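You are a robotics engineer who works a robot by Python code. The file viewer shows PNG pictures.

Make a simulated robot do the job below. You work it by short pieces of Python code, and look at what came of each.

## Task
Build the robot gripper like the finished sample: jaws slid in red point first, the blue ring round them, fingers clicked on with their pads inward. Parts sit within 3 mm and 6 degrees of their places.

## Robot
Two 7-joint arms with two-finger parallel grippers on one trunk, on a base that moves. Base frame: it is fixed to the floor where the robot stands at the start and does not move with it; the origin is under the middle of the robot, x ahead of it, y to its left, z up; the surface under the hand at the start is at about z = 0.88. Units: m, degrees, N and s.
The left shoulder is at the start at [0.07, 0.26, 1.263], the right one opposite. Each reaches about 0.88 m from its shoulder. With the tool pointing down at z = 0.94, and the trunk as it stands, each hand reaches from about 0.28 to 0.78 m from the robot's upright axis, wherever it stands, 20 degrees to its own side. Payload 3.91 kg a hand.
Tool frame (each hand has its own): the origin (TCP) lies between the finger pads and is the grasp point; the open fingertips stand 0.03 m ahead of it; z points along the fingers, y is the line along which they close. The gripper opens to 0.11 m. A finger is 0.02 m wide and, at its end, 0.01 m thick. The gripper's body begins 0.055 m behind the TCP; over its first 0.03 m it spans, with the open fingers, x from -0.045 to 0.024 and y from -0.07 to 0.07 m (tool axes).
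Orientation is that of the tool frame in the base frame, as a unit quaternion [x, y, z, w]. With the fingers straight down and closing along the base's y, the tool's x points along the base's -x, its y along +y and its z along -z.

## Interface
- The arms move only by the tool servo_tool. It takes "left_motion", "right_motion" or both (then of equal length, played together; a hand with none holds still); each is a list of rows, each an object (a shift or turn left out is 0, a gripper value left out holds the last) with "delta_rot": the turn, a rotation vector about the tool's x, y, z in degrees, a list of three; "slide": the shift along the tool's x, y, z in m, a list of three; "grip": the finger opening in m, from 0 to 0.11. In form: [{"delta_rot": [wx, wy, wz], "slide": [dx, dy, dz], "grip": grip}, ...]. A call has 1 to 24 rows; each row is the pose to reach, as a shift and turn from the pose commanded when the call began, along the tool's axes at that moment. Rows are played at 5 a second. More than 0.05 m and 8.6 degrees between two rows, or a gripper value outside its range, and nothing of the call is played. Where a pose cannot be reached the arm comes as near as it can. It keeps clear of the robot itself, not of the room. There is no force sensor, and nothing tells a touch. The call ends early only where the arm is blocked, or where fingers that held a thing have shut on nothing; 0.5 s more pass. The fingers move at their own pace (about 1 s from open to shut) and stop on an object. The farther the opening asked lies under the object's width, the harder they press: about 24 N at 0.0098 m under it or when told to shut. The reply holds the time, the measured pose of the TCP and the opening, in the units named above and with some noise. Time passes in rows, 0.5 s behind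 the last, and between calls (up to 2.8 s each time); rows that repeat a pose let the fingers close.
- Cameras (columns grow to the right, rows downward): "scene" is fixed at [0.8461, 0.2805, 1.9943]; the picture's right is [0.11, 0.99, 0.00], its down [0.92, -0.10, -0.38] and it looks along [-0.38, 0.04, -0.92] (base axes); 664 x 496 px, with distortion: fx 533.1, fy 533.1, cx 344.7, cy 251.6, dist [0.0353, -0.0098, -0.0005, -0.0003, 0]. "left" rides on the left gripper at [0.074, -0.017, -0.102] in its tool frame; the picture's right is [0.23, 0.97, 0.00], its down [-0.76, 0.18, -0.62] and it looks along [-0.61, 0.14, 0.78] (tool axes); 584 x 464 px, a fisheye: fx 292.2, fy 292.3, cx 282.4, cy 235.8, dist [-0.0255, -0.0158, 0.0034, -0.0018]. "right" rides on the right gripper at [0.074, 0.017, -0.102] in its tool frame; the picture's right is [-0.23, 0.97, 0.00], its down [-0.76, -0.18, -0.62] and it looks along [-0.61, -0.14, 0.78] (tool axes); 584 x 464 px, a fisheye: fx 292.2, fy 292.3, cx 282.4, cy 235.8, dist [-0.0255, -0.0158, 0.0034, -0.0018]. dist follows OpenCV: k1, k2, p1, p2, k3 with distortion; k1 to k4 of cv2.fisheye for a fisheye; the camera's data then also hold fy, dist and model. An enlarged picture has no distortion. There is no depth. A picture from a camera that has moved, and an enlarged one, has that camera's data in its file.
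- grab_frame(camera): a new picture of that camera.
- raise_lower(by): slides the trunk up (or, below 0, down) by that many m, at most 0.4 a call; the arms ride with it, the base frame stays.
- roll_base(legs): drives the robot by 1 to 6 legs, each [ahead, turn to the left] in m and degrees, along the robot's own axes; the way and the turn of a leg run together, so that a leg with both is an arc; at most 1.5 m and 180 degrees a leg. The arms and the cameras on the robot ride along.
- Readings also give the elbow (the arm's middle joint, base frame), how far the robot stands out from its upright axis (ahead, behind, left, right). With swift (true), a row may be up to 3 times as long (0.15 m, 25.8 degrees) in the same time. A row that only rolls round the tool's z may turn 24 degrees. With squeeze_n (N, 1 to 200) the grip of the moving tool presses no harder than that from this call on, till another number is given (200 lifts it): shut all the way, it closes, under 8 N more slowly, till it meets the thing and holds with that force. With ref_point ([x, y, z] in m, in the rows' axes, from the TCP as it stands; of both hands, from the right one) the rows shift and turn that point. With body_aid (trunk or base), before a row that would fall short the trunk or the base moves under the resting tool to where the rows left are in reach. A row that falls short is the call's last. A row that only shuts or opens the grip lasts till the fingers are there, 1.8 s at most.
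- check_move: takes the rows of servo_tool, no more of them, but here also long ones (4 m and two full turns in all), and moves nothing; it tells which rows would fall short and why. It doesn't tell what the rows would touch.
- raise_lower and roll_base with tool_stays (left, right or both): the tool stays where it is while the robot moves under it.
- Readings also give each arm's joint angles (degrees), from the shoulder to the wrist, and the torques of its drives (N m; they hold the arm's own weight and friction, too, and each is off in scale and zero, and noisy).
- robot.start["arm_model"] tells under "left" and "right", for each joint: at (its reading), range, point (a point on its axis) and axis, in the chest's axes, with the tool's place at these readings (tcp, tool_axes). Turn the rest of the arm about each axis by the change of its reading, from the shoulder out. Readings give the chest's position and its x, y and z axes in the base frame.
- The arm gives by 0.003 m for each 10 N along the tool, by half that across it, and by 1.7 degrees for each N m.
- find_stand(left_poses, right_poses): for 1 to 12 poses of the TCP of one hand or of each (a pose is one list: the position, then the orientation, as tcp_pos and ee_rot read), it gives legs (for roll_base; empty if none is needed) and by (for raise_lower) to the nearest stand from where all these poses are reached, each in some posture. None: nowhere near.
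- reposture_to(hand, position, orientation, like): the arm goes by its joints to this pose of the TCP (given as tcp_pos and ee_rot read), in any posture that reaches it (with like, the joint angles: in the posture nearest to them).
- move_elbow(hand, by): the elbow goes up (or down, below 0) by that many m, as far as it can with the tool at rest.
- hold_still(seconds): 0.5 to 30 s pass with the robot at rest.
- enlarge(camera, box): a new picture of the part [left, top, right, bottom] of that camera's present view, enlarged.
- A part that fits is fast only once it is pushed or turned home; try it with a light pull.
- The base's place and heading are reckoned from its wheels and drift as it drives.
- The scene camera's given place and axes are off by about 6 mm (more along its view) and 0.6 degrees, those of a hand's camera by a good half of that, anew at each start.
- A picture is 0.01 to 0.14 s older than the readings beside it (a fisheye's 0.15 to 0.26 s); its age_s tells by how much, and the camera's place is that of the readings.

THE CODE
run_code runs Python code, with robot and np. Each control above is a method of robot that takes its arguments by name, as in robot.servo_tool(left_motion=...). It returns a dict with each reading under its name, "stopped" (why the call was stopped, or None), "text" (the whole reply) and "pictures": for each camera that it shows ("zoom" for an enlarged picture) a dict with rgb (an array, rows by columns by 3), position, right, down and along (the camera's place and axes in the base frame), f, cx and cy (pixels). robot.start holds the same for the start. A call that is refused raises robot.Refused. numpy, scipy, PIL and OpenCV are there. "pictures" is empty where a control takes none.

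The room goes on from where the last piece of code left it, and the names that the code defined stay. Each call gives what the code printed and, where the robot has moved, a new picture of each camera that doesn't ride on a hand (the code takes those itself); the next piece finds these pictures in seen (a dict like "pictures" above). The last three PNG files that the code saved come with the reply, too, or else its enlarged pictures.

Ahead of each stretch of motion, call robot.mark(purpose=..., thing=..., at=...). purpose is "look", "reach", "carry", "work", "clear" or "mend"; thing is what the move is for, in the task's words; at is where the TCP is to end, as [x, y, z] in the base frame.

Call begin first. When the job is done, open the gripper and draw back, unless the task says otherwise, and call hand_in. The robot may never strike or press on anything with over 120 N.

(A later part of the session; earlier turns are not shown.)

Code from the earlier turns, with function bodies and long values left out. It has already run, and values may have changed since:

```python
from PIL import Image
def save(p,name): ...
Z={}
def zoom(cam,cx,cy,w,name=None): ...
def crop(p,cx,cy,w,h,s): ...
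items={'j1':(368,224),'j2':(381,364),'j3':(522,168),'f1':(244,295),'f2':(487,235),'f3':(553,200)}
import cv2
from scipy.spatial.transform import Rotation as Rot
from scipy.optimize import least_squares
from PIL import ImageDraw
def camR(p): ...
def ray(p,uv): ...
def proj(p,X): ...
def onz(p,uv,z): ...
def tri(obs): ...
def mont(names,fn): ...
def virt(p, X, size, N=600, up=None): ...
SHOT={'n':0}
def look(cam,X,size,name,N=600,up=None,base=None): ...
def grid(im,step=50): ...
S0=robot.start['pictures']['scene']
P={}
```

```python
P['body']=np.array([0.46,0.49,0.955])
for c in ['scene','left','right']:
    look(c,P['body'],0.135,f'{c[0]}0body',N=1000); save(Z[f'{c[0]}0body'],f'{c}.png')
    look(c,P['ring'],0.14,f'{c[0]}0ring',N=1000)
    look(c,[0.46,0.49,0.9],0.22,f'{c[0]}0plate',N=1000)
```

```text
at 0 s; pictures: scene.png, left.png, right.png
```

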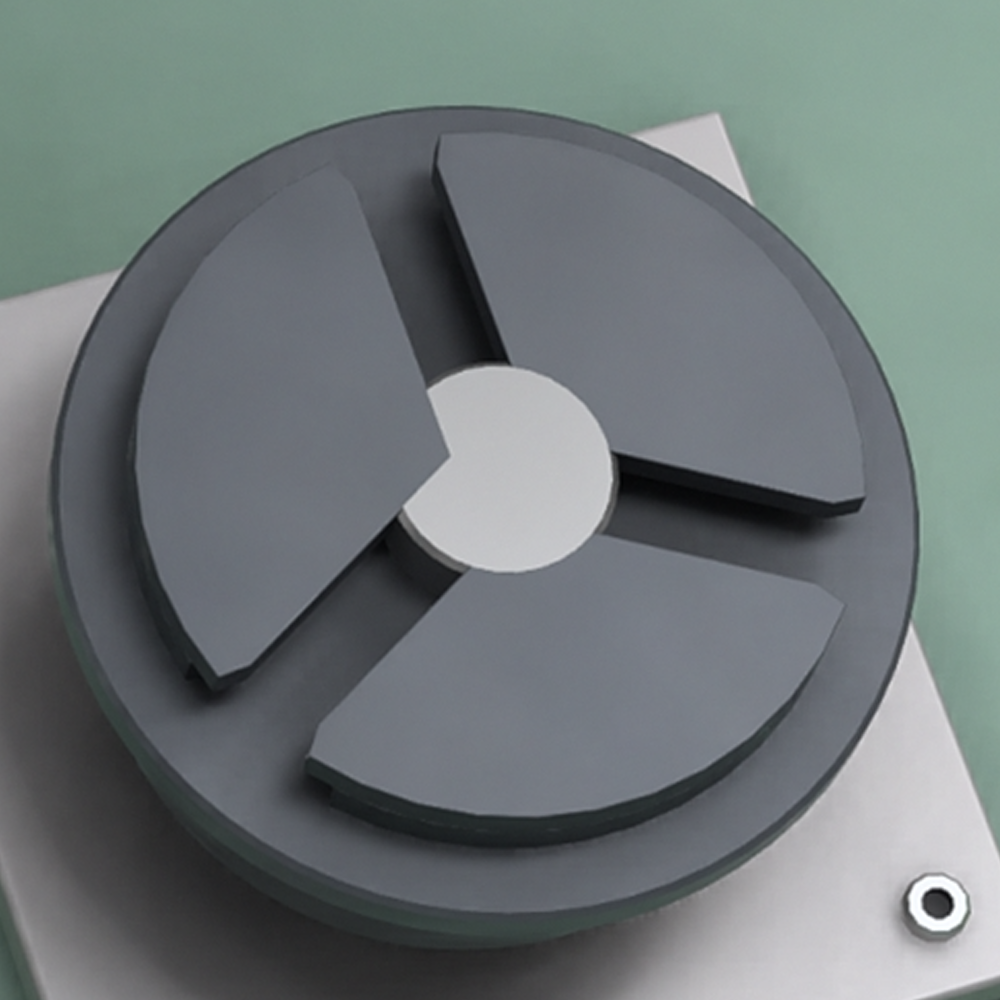

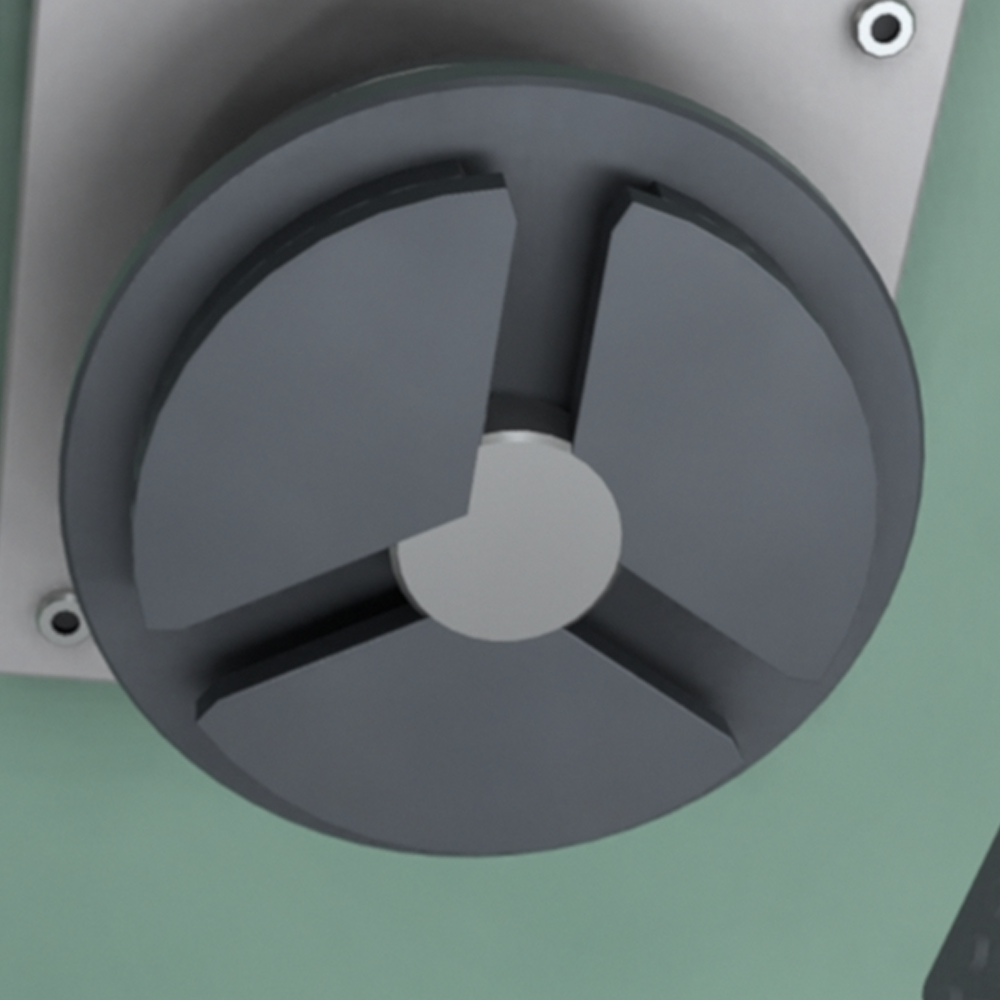

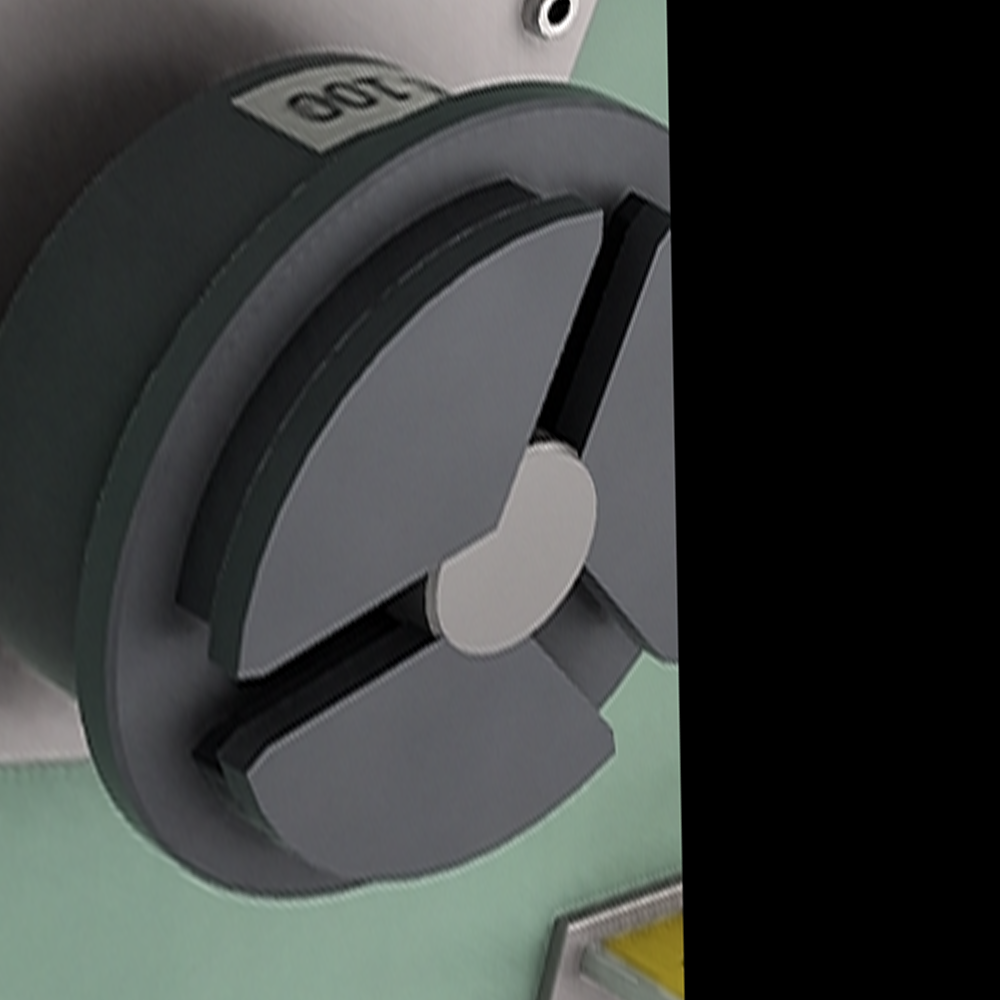

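```python
PAR={};PRI={}
def par(n,v,s=None):
    PAR[n]=float(v)
    if s: PRI[n]=(float(v),s)
for c,(st,sr) in {'scene':(5,.5),'left':(2.5,.3),'right':(2.5,.3)}.items():
    for i in range(3): par(f'{c}_t{i}',0,st*(2 if (c=='scene' and i==2) else 1)); par(f'{c}_r{i}',0,sr)
par('zt',886,20)
for n,v in dict(jL=22,jW=20,jH=26,jhb=12,jtf=6,jWf=21,jWn=12,jn=20,jnw=4,tL=14,tW=8,tH=37,tu=0,jfr=-11,jff=19,jfw=17,jfc=16,
                fL=21,fW=19,fH=56,ft=12,fs=12,fk=30,rm=49,sm=8.5,rc=45,sw=6.5,bh=11,sf=13,rf=48,lip=4.5).items(): par(n,v,5)
for k,a in dict(j1=-14,j2=-6,j3=73,f1=-143,f2=80,f3=-135).items():
    par(k+'x',P[k][0]*1000,50);par(k+'y',P[k][1]*1000,50);par(k+'a',a,30)
par('bx',460,20);par('by',490,20);par('bz',966,20);par('ba',190,20)
def Rz(a): return Rot.from_euler('z',a,degrees=True).as_matrix()
def jawpt(q,n):
    t,c=n.split('_'); s=1 if c[-1]=='L' else -1; f=1 if c[0]=='F' else -1
    return np.array({'top':(f*q['jL']/2,s*q['jW']/2,q['jH']),'bb':(f*q['jL']/2,s*q['jW']/2,q['jhb']),
     'nose':(q['jn'],s*q['jnw']/2,q['jH']),'noseb':(q['jn'],s*q['jnw']/2,q['jhb']),'ten':(q['tu']+f*q['tL']/2,s*q['tW']/2,q['tH']),
     'fb':((q['jfr'],s*q['jWf']/2,0) if f<0 else (q['jff'],s*q['jfw']/2,0)),
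     'ft':((q['jfr'],s*q['jWf']/2,q['jtf']) if f<0 else (q['jff'],s*q['jfw']/2,q['jtf'])),
     'fc':(q['jfc'],s*q['jWf']/2,q['jtf']),'nb':(q['jfr'],s*q['jWn']/2,q['jtf'])}[t])
def finpt(q,n):
    t,c=n.split('_'); s=1 if c[-1]=='L' else -1; f=1 if c[0]=='F' else -1
    u=f*q['fL']/2
    if t=='top' and f<0: u=q['fL']/2-q['ft']
    return np.array((u,s*q['fW']/2,{'top':q['fH'],'base':0,'seam':q['fs'],'knee':q['fk']}[t]))
def bodypt(q,n):
    if n=='wedge': return Rz(60)@[q['sw']/np.sin(np.pi/3),0,0]
    t,c=n.split('_'); s=1 if c[-1]=='L' else -1
    return Rz(120*'ABC'.index(c[0]))@np.array({'m':(q['rm'],s*q['sm'],0),'c':(q['rc'],s*q['sw'],0),'fl':(q['rf'],s*q['sf'],-q['bh']),'u':(q['rm'],s*q['sm'],-q['lip'])}[t])
HELD={}
def world(q,obj,n,p=None):
    if obj=='pt': return np.array([q[n+a] for a in 'xyz'])
    if obj=='b': return Rz(q['ba'])@bodypt(q,n)+[q['bx'],q['by'],q['bz']]
    l=(jawpt if obj[0]=='j' else finpt)(q,n)
    return Rz(q[obj+'a'])@l+[q[obj+'x'],q[obj+'y'],q.get(obj+'z',q['zt'])]
def corr(p,q=None):
    q=q or PAR; c=p['cam']; R0=p.get('R0',camR(p))
    dR=R0@Rot.from_rotvec([q[f'{c}_r{i}'] for i in range(3)],degrees=True).as_matrix()@R0.T
    o=np.array(p['position'])+R0@[q[f'{c}_t{i}'] for i in range(3)]/1000
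    k=f"{c}{p['shot']}"
    if k+'_t0' in q:
        d2=Rot.from_rotvec([q[f'{k}_r{i}'] for i in range(3)],degrees=True).as_matrix()
        dR=d2@dR; o=o+np.array([q[f'{k}_t{i}'] for i in range(3)])/1000
    r=dict(p); R=dR@camR(p); r.update(position=o,right=R[:,0],down=R[:,1],along=R[:,2]); return r
OBS={}
def obs(view,obj,s,dx=0):
    L=[]
    for it in s.split(';'):
        n,x,y=it.split(); L.append((n,(float(x)-dx,float(y))))
    OBS[(view,obj)]=L
obs('s0j1','j1','top_RL 397 135;top_RR 230 114;top_FL 372 307;top_FR 206 286;nose_L 294 366;nose_R 262 362;ten_RL 347 118;ten_RR 280 111;ten_FL 333 218;ten_FR 266 210;fb_FR 200 462;fb_FL 338 480;fc_R 185 414;fc_L 362 438;ft_FR 199 440;ft_FL 340 458;bb_FR 202 342;bb_FL 366 366')
obs('l0j1','j1','top_RR 297 130;top_RL 451 203;top_FL 367 380;top_FR 212 308;nose_L 270 421;nose_R 240 407;ten_RR 318 192;ten_RL 379 220;ten_FL 328 329;ten_FR 267 300')
obs('r0j1','j1','top_RR 343 154;top_FR 238 312;top_FL 326 405;bb_RR 254 130;bb_FR 150 287;nose_R 234 413;nose_L 251 431;ten_RR 420 242;ten_RL 455 279;ten_FL 393 373;ten_FR 358 337;fb_RR 176 104;ft_RR 209 114')
obs('s0j2','j2','top_RR 226 154;top_RL 392 153;top_FL 396 343;top_FR 229 344;nose_R 299 417;nose_L 330 417;ten_RR 284 173;ten_RL 350 173;ten_FL 352 287;ten_FR 286 287;ft_RR 208 192;fb_FR 228 462;fb_FL 368 461')
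obs('l0j2','j2','top_RR 258 231;top_RL 423 276;top_FL 380 412;top_FR 219 368;fb_RR 294 68;fb_RL 465 112;ft_RR 288 101;ft_RL 459 146;nb_RR 326 112;nb_RL 420 136;bb_RR 277 145;bb_RL 441 188;ten_RR 280 350;ten_RL 342 366;ten_FL 320 449;ten_FR 257 432')
obs('r0j2','j2','top_RR 287 257;top_RL 414 261;top_FR 219 425;bb_RR 216 187;bb_RL 339 192;bb_FR 149 355;fb_RR 145 128;fb_RL 277 132;ft_RR 172 153;ft_RL 307 159;nb_RR 205 155;nb_RL 278 158;ten_RR 374 354;ten_RL 421 355;ten_FL 383 452;ten_FR 334 452;nose_R 245 490;nose_L 270 490')
obs('s0j3','j3','top_RL 212 164;top_RR 196 299;top_FR 380 346;top_FL 396 209;bb_RR 157 367;bb_FR 340 414;nose_L 461 282;nose_R 458 309;ten_RL 279 161;ten_RR 273 210;ten_FR 384 237;ten_FL 389 187;fb_RR 122 430;ft_RR 137 403;ft_RL 154 262')
obs('l0j3','j3','top_RR 263 293;top_RL 388 204;top_FR 309 444;bb_RR 179 248;bb_RL 304 159;fb_RR 103 211;fb_RL 236 117;ft_RR 135 228;ft_RL 266 134;ten_RR 385 340;ten_RL 431 306;ten_FL 456 393;ten_FR 410 429')
obs('s0f1','f1','top_FL 180 273;top_FR 289 177;top_RR 346 236;top_RL 238 332;base_RL 347 498;base_RR 455 402;seam_RL 331 467;seam_RR 439 370;knee_RR 418 328')
obs('l0f1','f1','top_FR 231 297;top_RR 292 360;top_RL 229 445;top_FL 166 383;base_FR 438 141;base_RR 551 247;seam_FR 381 182;seam_RR 493 293;knee_RR 425 351;knee_RL 358 435')
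obs('r0f1','f1','top_FR 320 296;top_RR 379 357;top_RL 268 461;top_FL 209 399;base_FR 234 216;base_FL 135 311;knee_RR 391 378;knee_RL 285 477')
obs('s0f2','f2','top_FL 414 165;top_FR 417 299;top_RR 331 293;top_RL 328 159;base_RR 169 439;base_FR 324 452;seam_RR 195 398;seam_FR 349 409;knee_RL 225 209;knee_RR 228 340')
obs('l0f2','f2','top_RL 425 310;top_RR 329 423;top_FR 384 465;top_FL 480 352;base_RL 222 119;base_RR 131 226;seam_RL 265 158;seam_RR 172 269')
obs('s0f3','f3','top_FL 272 224;top_FR 346 131;top_RR 415 185;top_RL 341 278;base_FL 143 398;base_RL 269 496;seam_FL 180 349;seam_RL 306 447;knee_RL 354 382;knee_RR 427 292')
obs('l0f3','f3','top_FL 362 343;top_FR 478 307;top_RR 467 383;top_RL 351 420;base_FL 136 167;base_FR 251 135;base_RL 124 299;seam_FL 199 215;seam_FR 313 183;seam_RL 186 349;knee_RL 264 415')
obs('s0body','b','m_AL 333 163;c_AL 352 183;m_AR 440 134;c_AR 438 165;m_BL 309 756;c_BL 319 727;m_BR 219 677;c_BR 250 666;m_CL 864 497;c_CL 833 503;m_CR 845 604;c_CR 818 584;wedge 450 455')
obs('l0body','b','m_AL 507 188;c_AL 517 221;m_AR 633 202;c_AR 612 234;m_BL 197 720;c_BL 218 699;m_BR 146 627;c_BR 184 628;m_CR 741 760;c_CR 733 739;m_CL 822 681;c_CL 789 677;wedge 468 514')
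obs('r0body','b','m_AL 602 211;c_AL 602 241;m_BR 241 679;c_BR 268 674;m_BL 246 771;c_BL 269 745;c_CR 613 732;m_CR 614 754;wedge 498 527;fl_AL 509 180;fl_BR 176 601;fl_BL 192 753;u_BL 216 752;u_AL 574 195')
def shotpar(c,n,st=.3,sr=.08):
    for i in range(3): par(f'{c}{n}_t{i}',0,st); par(f'{c}{n}_r{i}',0,sr)
shotpar('left',0);shotpar('right',0)
SIG={}
def resid_one(q,key):
    v,o=key; L=OBS[key]; p=corr(Z[v],q)
    X=np.array([world(q,o,n,Z[v]) for n,_ in L])/1000
    return (proj(p,X)-np.array([u for _,u in L]))
def fit(free=None,show=True):
    names=list(PAR) if free is None else free
    def f(x):
        q=dict(PAR); q.update(zip(names,x))
        r=[resid_one(q,k).ravel()/SIG.get(k[0],1.5) for k in OBS]
        r.append([(q[n]-PRI[n][0])/PRI[n][1] for n in names if n in PRI])
        return np.concatenate(r)
    s=least_squares(f,[PAR[n] for n in names],loss='soft_l1',f_scale=2,max_nfev=25)
    PAR.update(zip(names,map(float,s.x)))
    global SD
    SD=dict(zip(names,np.sqrt(np.diag(np.linalg.pinv(s.jac.T@s.jac)))))
    if show:
        for k in OBS:
            r=resid_one(PAR,k); e=np.linalg.norm(r,axis=1); print(k,'rms %.1f'%np.sqrt((e**2).mean()),'mean',r.mean(0).round(1),[(OBS[k][i][0],r[i].round()) for i in np.where(e>5)[0]])
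def pp(names): print('; '.join(f'{n}={PAR[n]:.2f}±{SD.get(n,0):.2f}' for n in names))
import time;t=time.time();fit();pp(PAR);print(time.time()-t)
```

```text
('s0j1', 'j1') rms 1.6 mean [-0.   0.1] []
('l0j1', 'j1') rms 1.1 mean [-0.  -0.1] []
('r0j1', 'j1') rms 1.5 mean [ 0.1 -0.1] []
('s0j2', 'j2') rms 1.1 mean [-0.1 -0. ] []
('l0j2', 'j2') rms 1.7 mean [0.2 0. ] []
('r0j2', 'j2') rms 1.5 mean [0. 0.] []
('s0j3', 'j3') rms 1.6 mean [-0.  -0.2] []
('l0j3', 'j3') rms 1.3 mean [-0.1  0.1] []
('s0f1', 'f1') rms 1.4 mean [-0.  0.] []
('l0f1', 'f1') rms 1.8 mean [-0.1  0.1] []
('r0f1', 'f1') rms 1.3 mean [ 0.1 -0.1] []
('s0f2', 'f2') rms 1.3 mean [ 0.6 -0. ] []
('l0f2', 'f2') rms 1.7 mean [-0.7 -0.6] []
('s0f3', 'f3') rms 1.4 mean [-0.2  0.3] []
('l0f3', 'f3') rms 1.0 mean [0.3 0.1] []
('s0body', 'b') rms 1.7 mean [-0.1 -0.2] []
('l0body', 'b') rms 2.1 mean [0.1 0.1] []
('r0body', 'b') rms 2.2 mean [-0.4  0.1] []
scene_t0=-4.04±2.42; scene_r0=-0.06±0.04; scene_t1=2.54±2.22; scene_r1=0.24±0.08; scene_t2=-6.53±6.11; scene_r2=-0.13±0.17; left_t0=-0.61±2.14; left_r0=-0.16±0.08; left_t1=0.36±1.85; left_r1=-0.05±0.13; left_t2=-0.79±1.76; left_r2=-0.15±0.16; right_t0=1.48±2.26; right_r0=0.12±0.08; right_t1=-1.32±1.88; right_r1=0.17±0.14; right_t2=0.08±1.78; right_r2=0.06±0.16; zt=881.65±3.37; jL=22.63±0.17; jW=19.47±0.15; jH=29.65±0.23; jhb=14.03±0.15; jtf=6.16±0.12; jWf=20.77±0.18; jWn=11.35±0.22; jn=20.15±0.16; jnw=3.75±0.12; tL=13.29±0.12; tW=7.43±0.09; tH=42.43±0.32; tu=0.37±0.05; jfr=-11.41±0.10; jff=20.28±0.17; jfw=16.69±0.19; jfc=17.21±0.20; fL=21.58±0.17; fW=19.50±0.15; fH=51.44±0.38; ft=11.68±0.11; fs=14.88±0.17; fk=33.35±0.28; rm=48.88±0.35; sm=7.97±0.08; rc=44.80±0.32; sw=6.12±0.07; bh=12.60±0.20; sf=12.81±0.19; rf=47.80±0.36; lip=5.69±0.23; j1x=333.33±1.83; j1y=390.87±2.07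; j1a=-14.59±0.23; j2x=653.14±2.63; j2y=378.14±2.16; j2a=-6.27±0.23; j3x=233.29±2.65; j3y=768.44±4.17; j3a=70.82±0.26; f1x=487.08±1.92; f1y=107.36±1.99; f1a=-140.77±0.27; f2x=399.23±2.20; f2y=649.96±3.39; f2a=79.19±0.30; f3x=330.67±2.59; f3y=820.40±4.47; f3a=-137.59±0.30; bx=462.82±2.01; by=490.27±2.50; bz=964.01±2.89; ba=189.67±0.19; left0_t0=-0.00±0.30; left0_r0=-0.01±0.08; left0_t1=-0.01±0.30; left0_r1=-0.01±0.08; left0_t2=0.01±0.30; left0_r2=0.01±0.08; right0_t0=-0.01±0.30; right0_r0=0.01±0.08; right0_t1=0.02±0.30; right0_r1=0.01±0.08; right0_t2=-0.01±0.30; right0_r2=0.00±0.08
10.04309892654419
at 0 s; pictures: none, as the robot has not moved
```

```python
P['sample']=onz(corr(dict(S0,cam='scene',shot=0)),(574,317),0.975)[0]; print(P['sample'])
look('scene',P['sample'],0.16,'s0sample',N=1100); save(Z['s0sample'],'m1.png')
def circ(c,r,z,n=90):
    t=np.linspace(0,2*np.pi,n); return np.c_[c[0]+r*np.cos(t),c[1]+r*np.sin(t),np.full(n,z)]
def overlay(v,curves,col='yellow',dots=True):
    p=corr(Z[v]); im=Image.fromarray(p['rgb'].copy()); d=ImageDraw.Draw(im)
    for c in curves:
        uv=proj(p,np.array(c)/1000)
        if dots:
            for u in uv: d.ellipse([u[0]-1,u[1]-1,u[0]+1,u[1]+1],fill=col)
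        else: d.line([tuple(u) for u in uv],fill=col)
    return np.array(im)
# ring: fit silhouette of blue mask
def bluemask(v):
    a=Z[v]['rgb'].astype(float); return ((a[...,2]-a[...,1])/(a.sum(-1)+30)>0.02).astype(np.uint8)
CT={}
for v in ['s0ring','l0ring','r0ring']:
    m=cv2.morphologyEx(bluemask(v),cv2.MORPH_OPEN,np.ones((3,3)))
    cs,h=cv2.findContours(m,cv2.RETR_CCOMP,cv2.CHAIN_APPROX_NONE)
    cs=sorted(cs,key=lambda c:-cv2.contourArea(c))[:2]; CT[v]=[c[::10,0].astype(float) for c in cs]
def ringres(x,views):
    cx,cy,z0,h,ro,ri=x; r=[]
    for v in views:
        p=corr(Z[v])
        for j,c in enumerate(CT[v]):
            a=onz(p,c,z0/1000)[:,:2]*1000-[cx,cy]; b=onz(p,c,(z0+h)/1000)[:,:2]*1000-[cx,cy]
            rr=np.array([np.linalg.norm(a+(b-a)*t,axis=1) for t in np.linspace(0,1,7)])
            r.append(rr.min(0)-ro if j==0 else rr.max(0)-ri)
    return np.concatenate(r)
s=least_squares(ringres,[434,228,882,16,59,51],args=(list(CT),),loss='soft_l1',f_scale=.3); print(s.x,np.sqrt((s.fun**2).mean())); RING=s.x
cx,cy,z0,h,ro,ri=s.x
Image.fromarray(np.hstack([overlay(v,[circ((cx,cy),r,z) for r in (ro,ri) for z in (z0,z0+h)]) for v in ['s0ring','r0ring']])).save('m2.png')
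b=(PAR['bx'],PAR['by']);bz=PAR['bz']
Image.fromarray(np.hstack([overlay(v,[circ(b,58.5,bz-12.6),circ(b,49.5,bz),circ(b,15.3,bz-12.6,30),circ(b,14.5,bz,30)]) for v in ['s0body','l0body']])).save('m3.png')
```

```text
[0.6191 0.7606 0.975 ]
[436.8577 228.3311 882.739   16.6953  57.603   50.4004] 0.22630839361839128
at 0 s; pictures: m1.png, m2.png, m3.png
```

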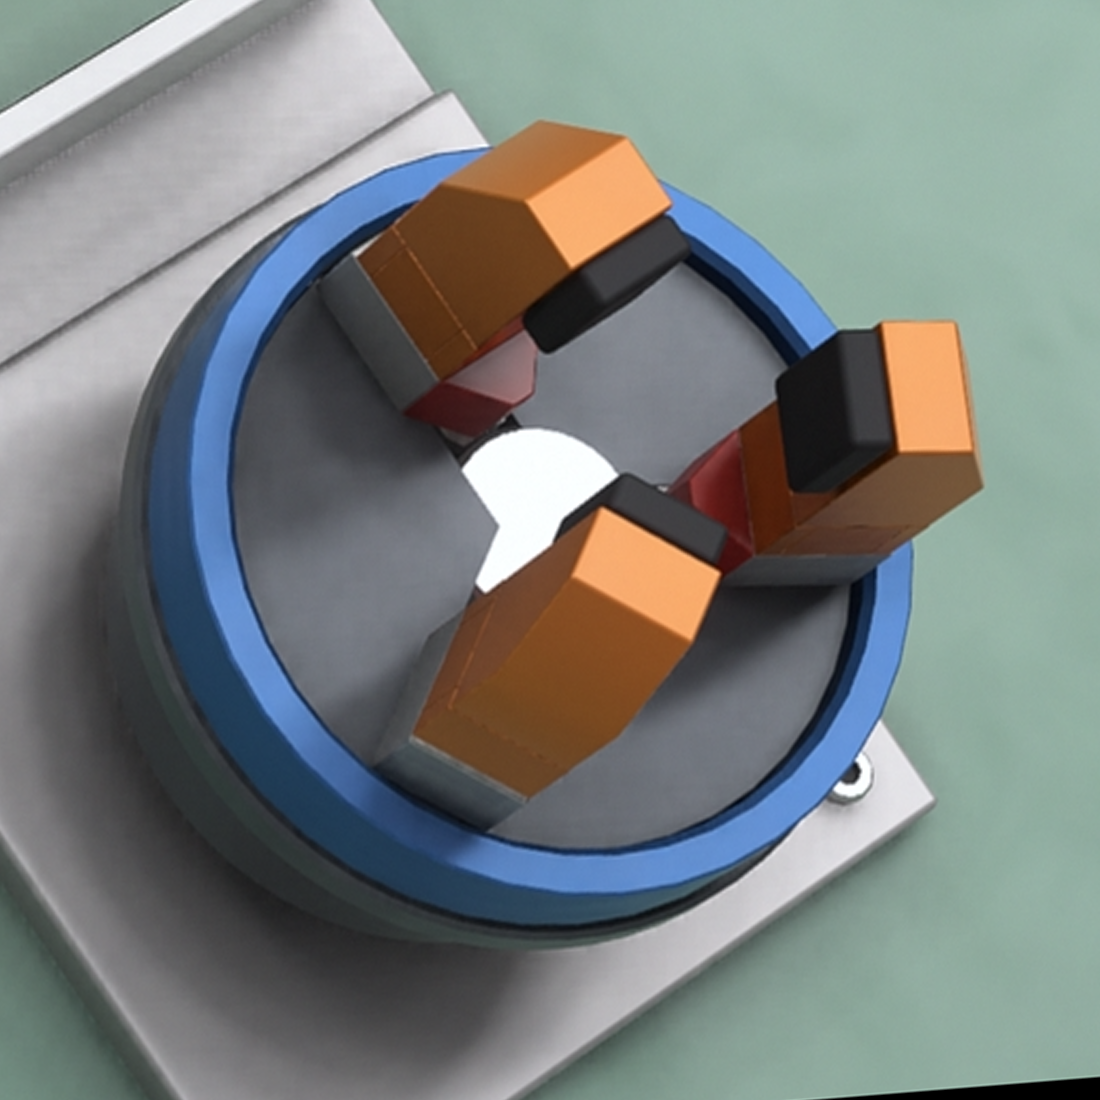

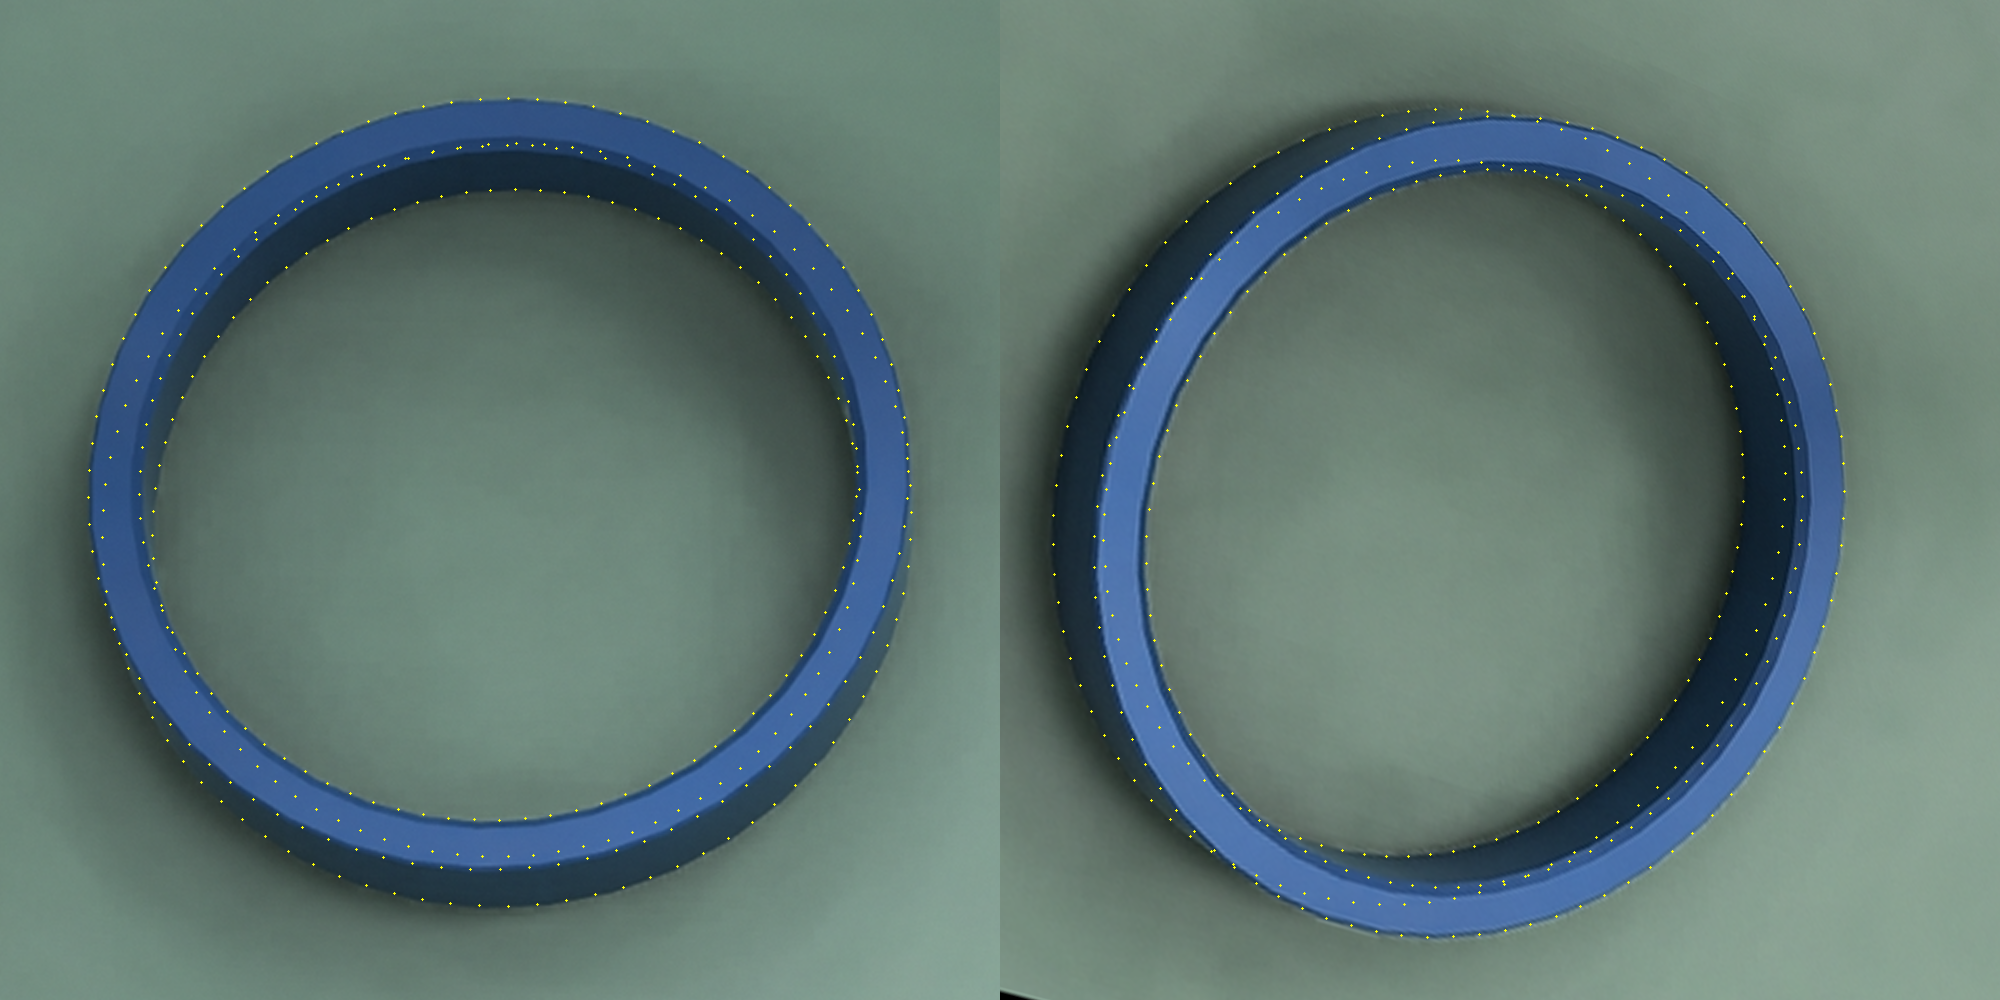

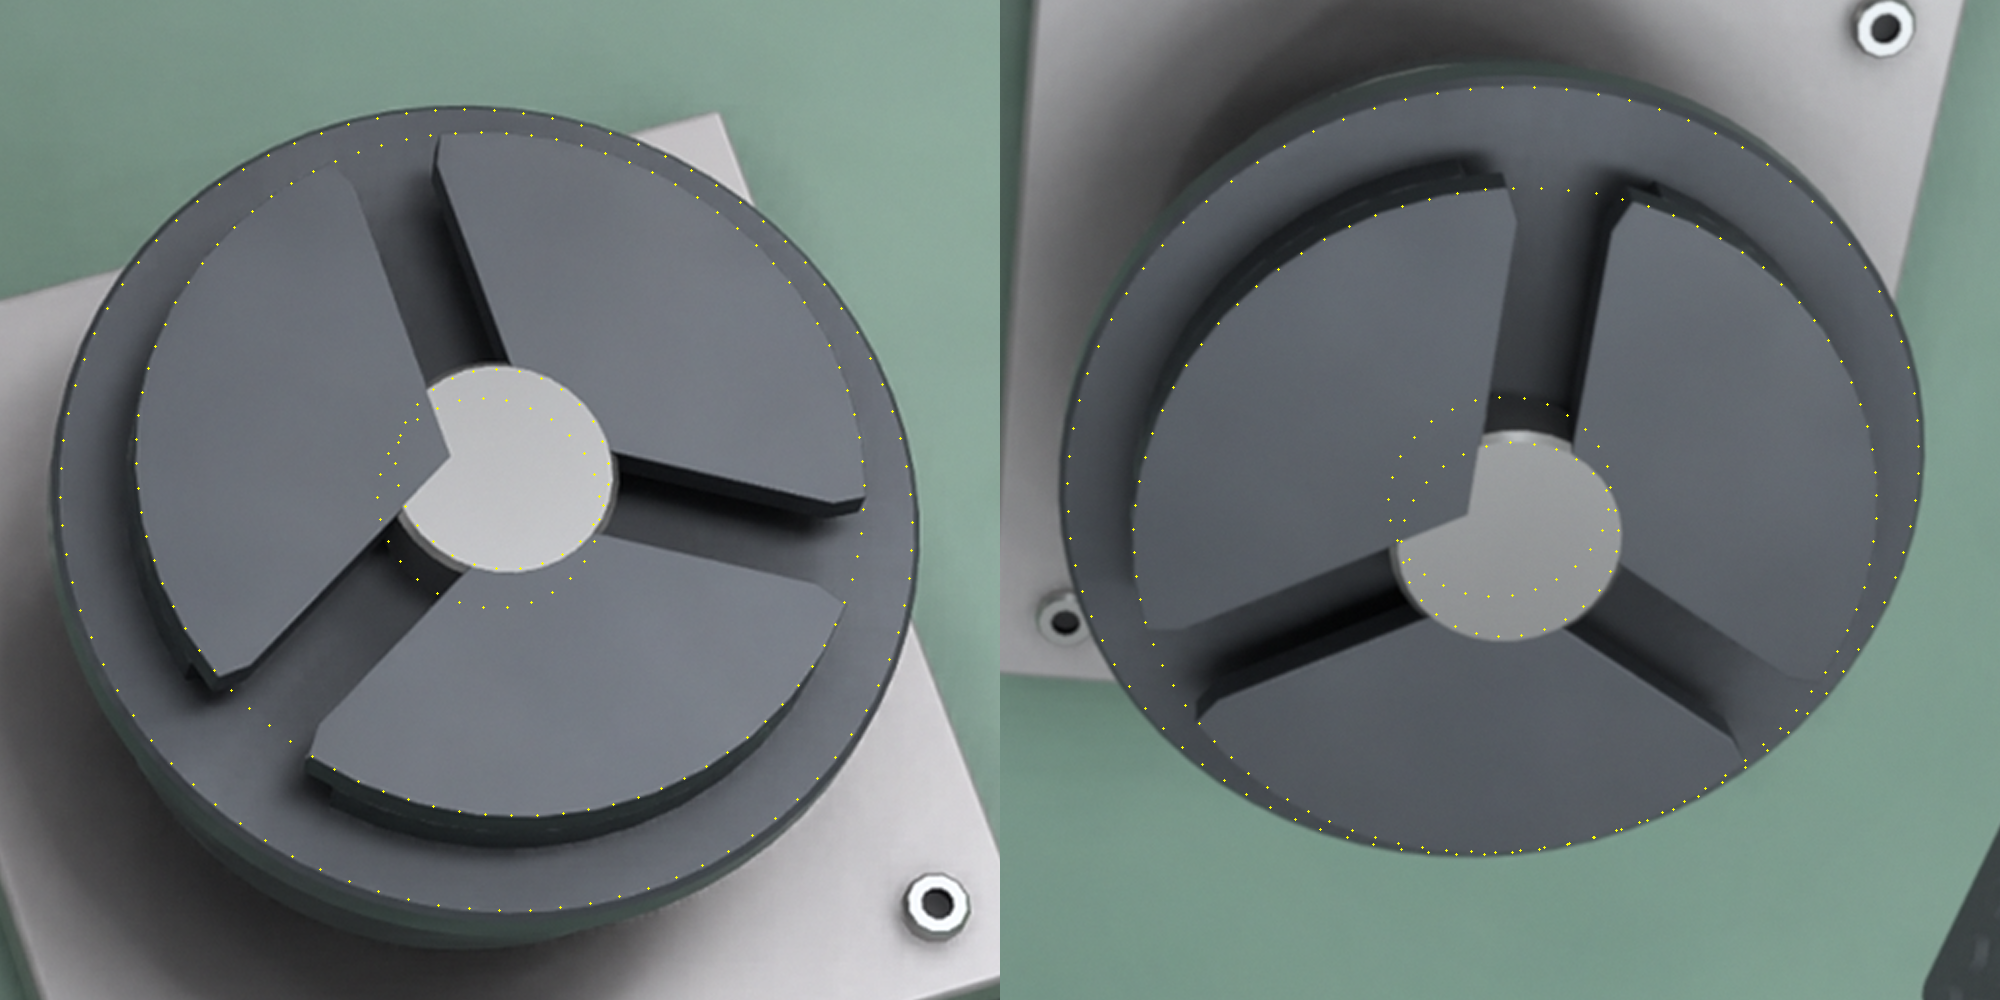

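```python
ST=robot.start
def T_of(st,h='left'): return np.array(st[h+'_tcp_pos']),Rot.from_quat(st[h+'_ee_rot']).as_matrix()
tp,tR=T_of(ST)
for s,n in ((1,'P'),(-1,'N')):
    X=tp+tR@[0,s*0.057,0.018]
    look('left',X,0.06,'l0tip'+n,N=700); look('scene',X,0.08,'s0tip'+n,N=700)
mont(['l0tipN','l0tipP'],'m1.png'); mont(['s0tipN','s0tipP'],'m2.png')
look('scene',tp+[0,0,0.04],0.22,'s0hand',N=900); save(Z['s0hand'],'m3.png')
r=robot.grab_frame(camera='left'); print(r.keys(), r['text'])
```

```text
dict_keys(['stopped', 'text', 'taken', 'pictures']) taken
at 0 s; pictures: m1.png, m2.png, m3.png
```

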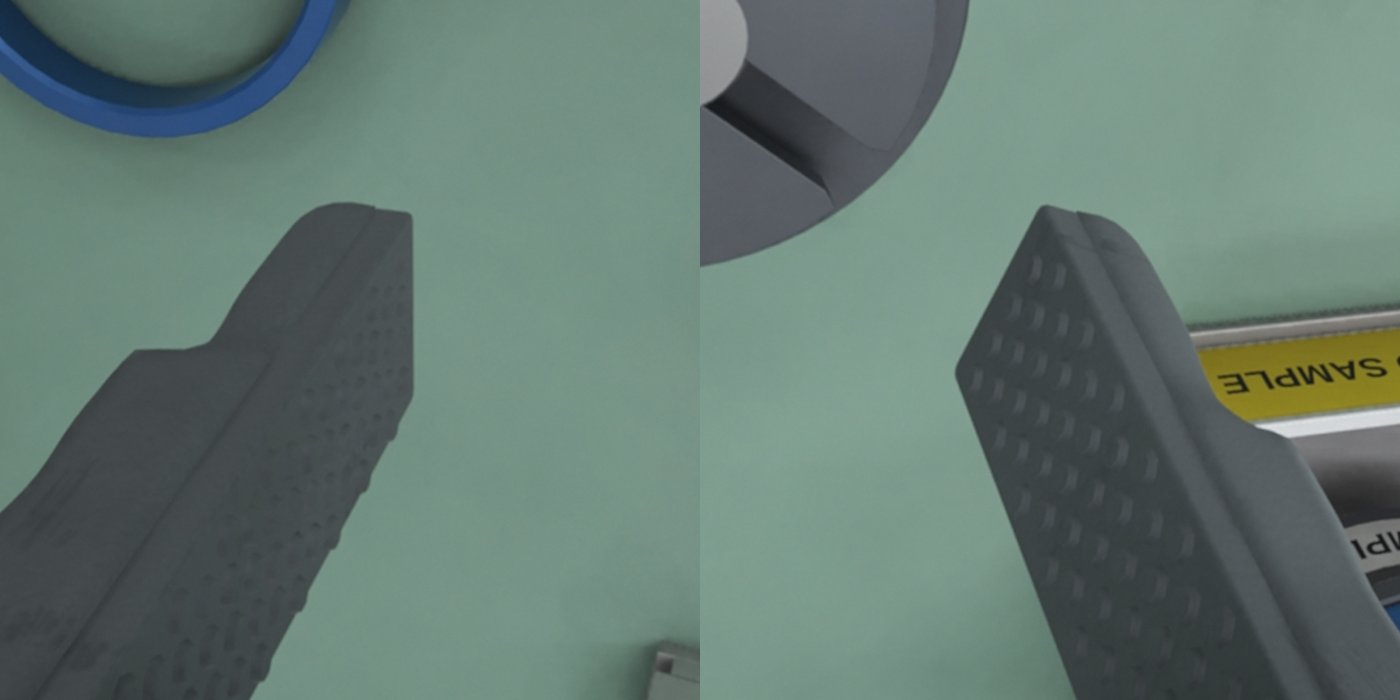

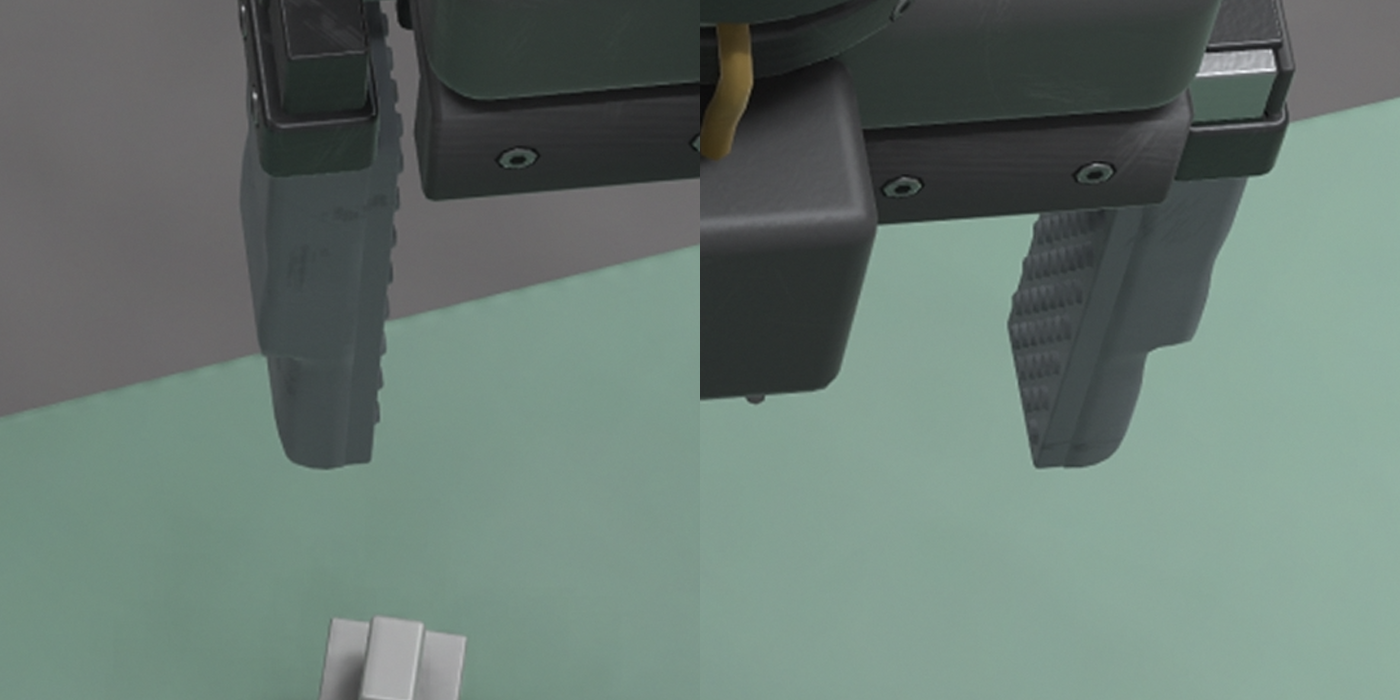

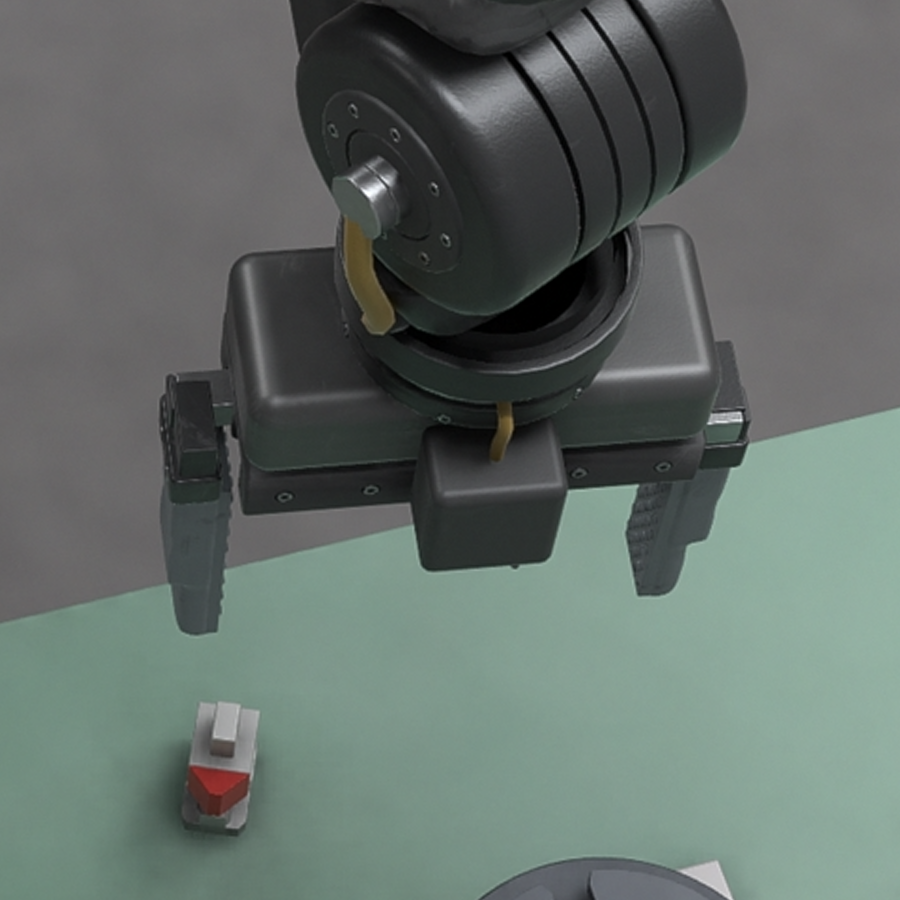

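```python
SH={0:ST}
def toolpose(q,n):
    tp,tR=T_of(SH[n]); tp=tp*1000
    k=f'left{n}'
    if k+'_t0' in q:
        o=tp+tR@[74,-17,-102]
        d2=Rot.from_rotvec([q[f'{k}_r{i}'] for i in range(3)],degrees=True).as_matrix()
        tp=o+d2@(tp-o)+[q[f'{k}_t{i}'] for i in range(3)]; tR=d2@tR
    return tp,tR
_world=world
RD=np.diag([-1.,1,-1])
def world(q,obj,n,p=None):
    if obj=='g':
        tp,tR=toolpose(q,p['shot']); w=SH[p['shot']]['left_width']*1000+q.get(f"w{p['shot']}",0)
        return tp+tR@[(1 if n[1]=='n' else -1)*q['gx'],(1 if n[0]=='P' else -1)*(w/2+q['gd']),q['gz']]
    if obj[0]=='h':   # held part: pose in hand frame (forward,left,up)
        tp,tR=toolpose(q,p['shot']); l=(jawpt if obj[1]=='j' else finpt)(q,n)
        Rh=Rot.from_euler('zyx',[q[obj+'a'],q[obj+'p'],q[obj+'r']],degrees=True).as_matrix()
        return tp+tR@RD@(Rh@l+[q[obj+'x'],q[obj+'y'],q[obj+'z']])
    return _world(q,obj,n,p)
par('gx',10,1);par('gd',0,1);par('gz',30,.5)
obs('l0tipN','g','Nn 413 212;Nf 414 395');obs('l0tipP','g','Pn 343 204;Pf 254 372')
obs('s0tipN','g','Nf 371 463');obs('s0tipP','g','Pf 334 467;Pn 307 321')
for v in ['l0tipN','l0tipP','s0tipN','s0tipP']: SIG[v]=2.5
fit();pp(PAR)
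```

```text
('s0j1', 'j1') rms 1.6 mean [-0.   0.2] []
('l0j1', 'j1') rms 1.1 mean [-0.  -0.1] []
('r0j1', 'j1') rms 1.5 mean [ 0.1 -0.1] []
('s0j2', 'j2') rms 1.1 mean [-0.1 -0. ] []
('l0j2', 'j2') rms 1.7 mean [0.2 0. ] []
('r0j2', 'j2') rms 1.5 mean [0. 0.] []
('s0j3', 'j3') rms 1.6 mean [-0.  -0.2] []
('l0j3', 'j3') rms 1.3 mean [-0.1  0.1] []
('s0f1', 'f1') rms 1.4 mean [-0.   0.1] []
('l0f1', 'f1') rms 1.8 mean [-0.1  0.1] []
('r0f1', 'f1') rms 1.3 mean [ 0.1 -0.1] []
('s0f2', 'f2') rms 1.3 mean [ 0.6 -0. ] []
('l0f2', 'f2') rms 1.7 mean [-0.7 -0.6] []
('s0f3', 'f3') rms 1.4 mean [-0.2  0.3] []
('l0f3', 'f3') rms 1.0 mean [0.3 0.1] []
('s0body', 'b') rms 1.7 mean [-0.1 -0.2] []
('l0body', 'b') rms 2.1 mean [0.2 0.1] []
('r0body', 'b') rms 2.2 mean [-0.4  0.1] []
('l0tipN', 'g') rms 1.0 mean [-0.1  0.6] []
('l0tipP', 'g') rms 0.9 mean [-0.1 -0.8] []
('s0tipN', 'g') rms 1.8 mean [ 0.1 -1.8] []
('s0tipP', 'g') rms 0.7 mean [0.3 0.7] []
scene_t0=-3.44±1.28; scene_r0=-0.06±0.04; scene_t1=0.80±0.99; scene_r1=0.20±0.06; scene_t2=-4.59±4.80; scene_r2=-0.20±0.11; left_t0=-0.11±0.28; left_r0=-0.14±0.08; left_t1=-2.04±0.40; left_r1=-0.02±0.09; left_t2=-1.52±0.83; left_r2=-0.23±0.08; right_t0=1.21±1.95; right_r0=0.12±0.08; right_t1=-3.27±1.15; right_r1=0.22±0.11; right_t2=-0.32±0.97; right_r2=-0.00±0.12; zt=880.85±1.46; jL=22.63±0.13; jW=19.46±0.12; jH=29.64±0.18; jhb=14.03±0.14; jtf=6.16±0.11; jWf=20.77±0.14; jWn=11.35±0.21; jn=20.14±0.12; jnw=3.75±0.12; tL=13.28±0.10; tW=7.43±0.08; tH=42.42±0.23; tu=0.37±0.05; jfr=-11.40±0.08; jff=20.27±0.14; jfw=16.69±0.17; jfc=17.21±0.18; fL=21.57±0.13; fW=19.49±0.11; fH=51.42±0.28; ft=11.68±0.10; fs=14.87±0.15; fk=33.34±0.23; rm=48.86±0.25; sm=7.97±0.07; rc=44.79±0.23; sw=6.11±0.06; bh=12.60±0.19; sf=12.80±0.18; rf=47.79±0.27; lip=5.69±0.23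; j1x=330.99±0.50; j1y=390.84±0.42; j1a=-14.51±0.18; j2x=650.73±1.32; j2y=378.57±0.68; j2a=-6.19±0.17; j3x=230.44±1.17; j3y=768.13±1.81; j3a=70.91±0.21; f1x=485.12±0.87; f1y=107.63±1.57; f1a=-140.69±0.23; f2x=396.50±0.60; f2y=649.94±1.23; f2a=79.27±0.27; f3x=327.71±0.97; f3y=820.22±2.05; f3a=-137.51±0.27; bx=460.30±0.51; by=490.40±0.56; bz=963.19±1.10; ba=189.75±0.12; left0_t0=0.03±0.30; left0_r0=0.02±0.07; left0_t1=-0.01±0.30; left0_r1=-0.02±0.08; left0_t2=0.02±0.30; left0_r2=0.01±0.08; right0_t0=-0.03±0.30; right0_r0=0.01±0.08; right0_t1=0.02±0.30; right0_r1=0.01±0.08; right0_t2=-0.02±0.30; right0_r2=0.01±0.08; gx=9.67±0.12; gd=0.72±0.29; gz=29.94±0.49
at 0 s; pictures: none, as the robot has not moved
```

```python
def Ryaw(a): return Rz(a)@RD
CMD={'p':np.array([396.5,424.8,1162.0]),'R':Ryaw(0),'yaw':0.0,'g':110.,'tilt':np.zeros(2)}
def poseR(w):
    t=w[4:6] if len(w)>4 else (0,0)
    return Rot.from_rotvec([t[0],t[1],0],degrees=True).as_matrix()@Ryaw(w[3])
def mkrows(W,G=None):
    rows=[]
    for i,w in enumerate(W):
        r={'slide':(CMD['R'].T@(np.array(w[:3])-CMD['p'])/1000).tolist(),
           'delta_rot':Rot.from_matrix(CMD['R'].T@poseR(w)).as_rotvec(degrees=True).tolist()}
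        if G is not None and G[i] is not None: r['grip']=float(G[i])/1000
        rows.append(r)
    return rows
def cur(): return np.r_[CMD['p'],CMD['yaw'],CMD['tilt']]
def w6(w): return np.r_[w,0,0] if len(w)==4 else np.array(w,float)
def path(way,v=40,om=8.0,blend=30,ease=True,nmin=2):
    pts=[cur()]+[w6(w) for w in way]
    D=[pts[0]]
    for i in range(1,len(pts)-1):
        a,b,c=pts[i-1:i+2]; la=np.linalg.norm((b-a)[:3]); lc=np.linalg.norm((c-b)[:3])
        p0=b+(a-b)*min(.5,blend/max(la,1e-6)); p2=b+(c-b)*min(.5,blend/max(lc,1e-6))
        D+=[(1-t)**2*p0+2*t*(1-t)*b+t*t*p2 for t in np.linspace(0,1,15)]
    D.append(pts[-1]); D=np.array(D); d=np.diff(D,axis=0)
    s=np.r_[0,np.cumsum(np.maximum(np.linalg.norm(d[:,:3],axis=1)/v,np.linalg.norm(d[:,3:],axis=1)/om)+1e-9)]
    n=nmin
    while True:
        k=np.arange(n); wt=np.minimum(1,np.minimum((k+1)/2.5,(n-k)/3.5)) if ease else np.ones(n)
        if wt.sum()>=s[-1]: break
        n+=1
    u=np.cumsum(wt)/wt.sum()*s[-1]
    return [np.array([np.interp(x,s,D[:,j]) for j in range(6)]) for x in u]
def meas(st=None):
    st=st or ST; tp,tR=T_of(st); M=tR@RD
    yaw=np.degrees(np.arctan2(M[1,0],M[0,0])); yaw+=360*round((CMD['yaw']-yaw)/360)
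    return np.r_[tp*1000,yaw,Rot.from_matrix(M@Rz(yaw).T).as_rotvec(degrees=True)[:2]]
LOG=[]
def play(W,G=None,**kw):
    global ST
    r=robot.servo_tool(left_motion=mkrows(W,G),**kw); ST=r
    w=w6(W[-1]); CMD.update(p=w[:3].copy(),R=poseR(w),yaw=w[3],tilt=w[4:6].copy())
    if G is not None and any(g is not None for g in G): CMD['g']=[g for g in G if g is not None][-1]
    SHOT['n']+=1; SH[SHOT['n']]=r; LOG.append((cur(),meas(),r['left_joint torques']))
    print('shot',SHOT['n'],'rows',len(W),'t',r['t'],'stopped:',r['stopped'],'| meas',meas().round(2),'err',(meas()-cur()).round(2),'w',r['left_width'],'\n  q',r['left_joint angles'],'tau',r['left_joint torques'],'chest',r['chest position'])
    return r
def go(way,grip=None,**kw):
    pk={k:kw.pop(k) for k in list(kw) if k in('v','om','blend','ease','nmin')}
    W=path(way,**pk); G=None if grip is None else [grip]*len(W)
    return play(W,G,**kw)
def slot(k,r,s=0):
    a=PAR['ba']+120*'ABC'.index(k); return (Rz(a)@[r,s,0])[:2]+[PAR['bx'],PAR['by']]
def xy(k): return np.array([PAR[k+'x'],PAR[k+'y']])
zg=PAR['zt']+46.5; zi=PAR['bz']-PAR['bh']+46.5
seq=[[*xy('j1'),zg+50,-14.5],[*xy('j1'),zg,-14.5],[*xy('j1'),zi+20,-14.5],[*slot('A',72),zi,9.75],[*slot('A',35),zi,9.75],[*slot('A',35),zi+50,9.75],
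 [*xy('j2'),zg+50,-6],[*xy('j2'),zg,-6],[*xy('j2'),zi+20,-26],[*slot('C',72),zi,-110],[*slot('C',35),zi,-110],[*slot('C',35),zi+50,-110],[*xy('j3'),zg+50,-109],[*xy('j3'),zg,-109],[*xy('j3'),zi+50,-109],[*slot('B',72),zi,-50],[*slot('B',35),zi,-50],
 [*xy('f1'),940,-140],[*xy('f2'),940,-100],[*xy('f3'),940,-137],[*xy('f3'),1040,-137]]
print(robot.check_move(left_motion=mkrows(seq))['text'])
```

```text
left hand would fall short: row 7, 8, 9, 10, 18, 19 (row 7: joint 1, 2 at its end (1 is at the shoulder); short by 0.063 m and 4.0 degrees; another posture of the arm reaches the last pose; with body_aid the robot looks for a place from which the rows are in reach)
at 0 s; pictures: scene
```

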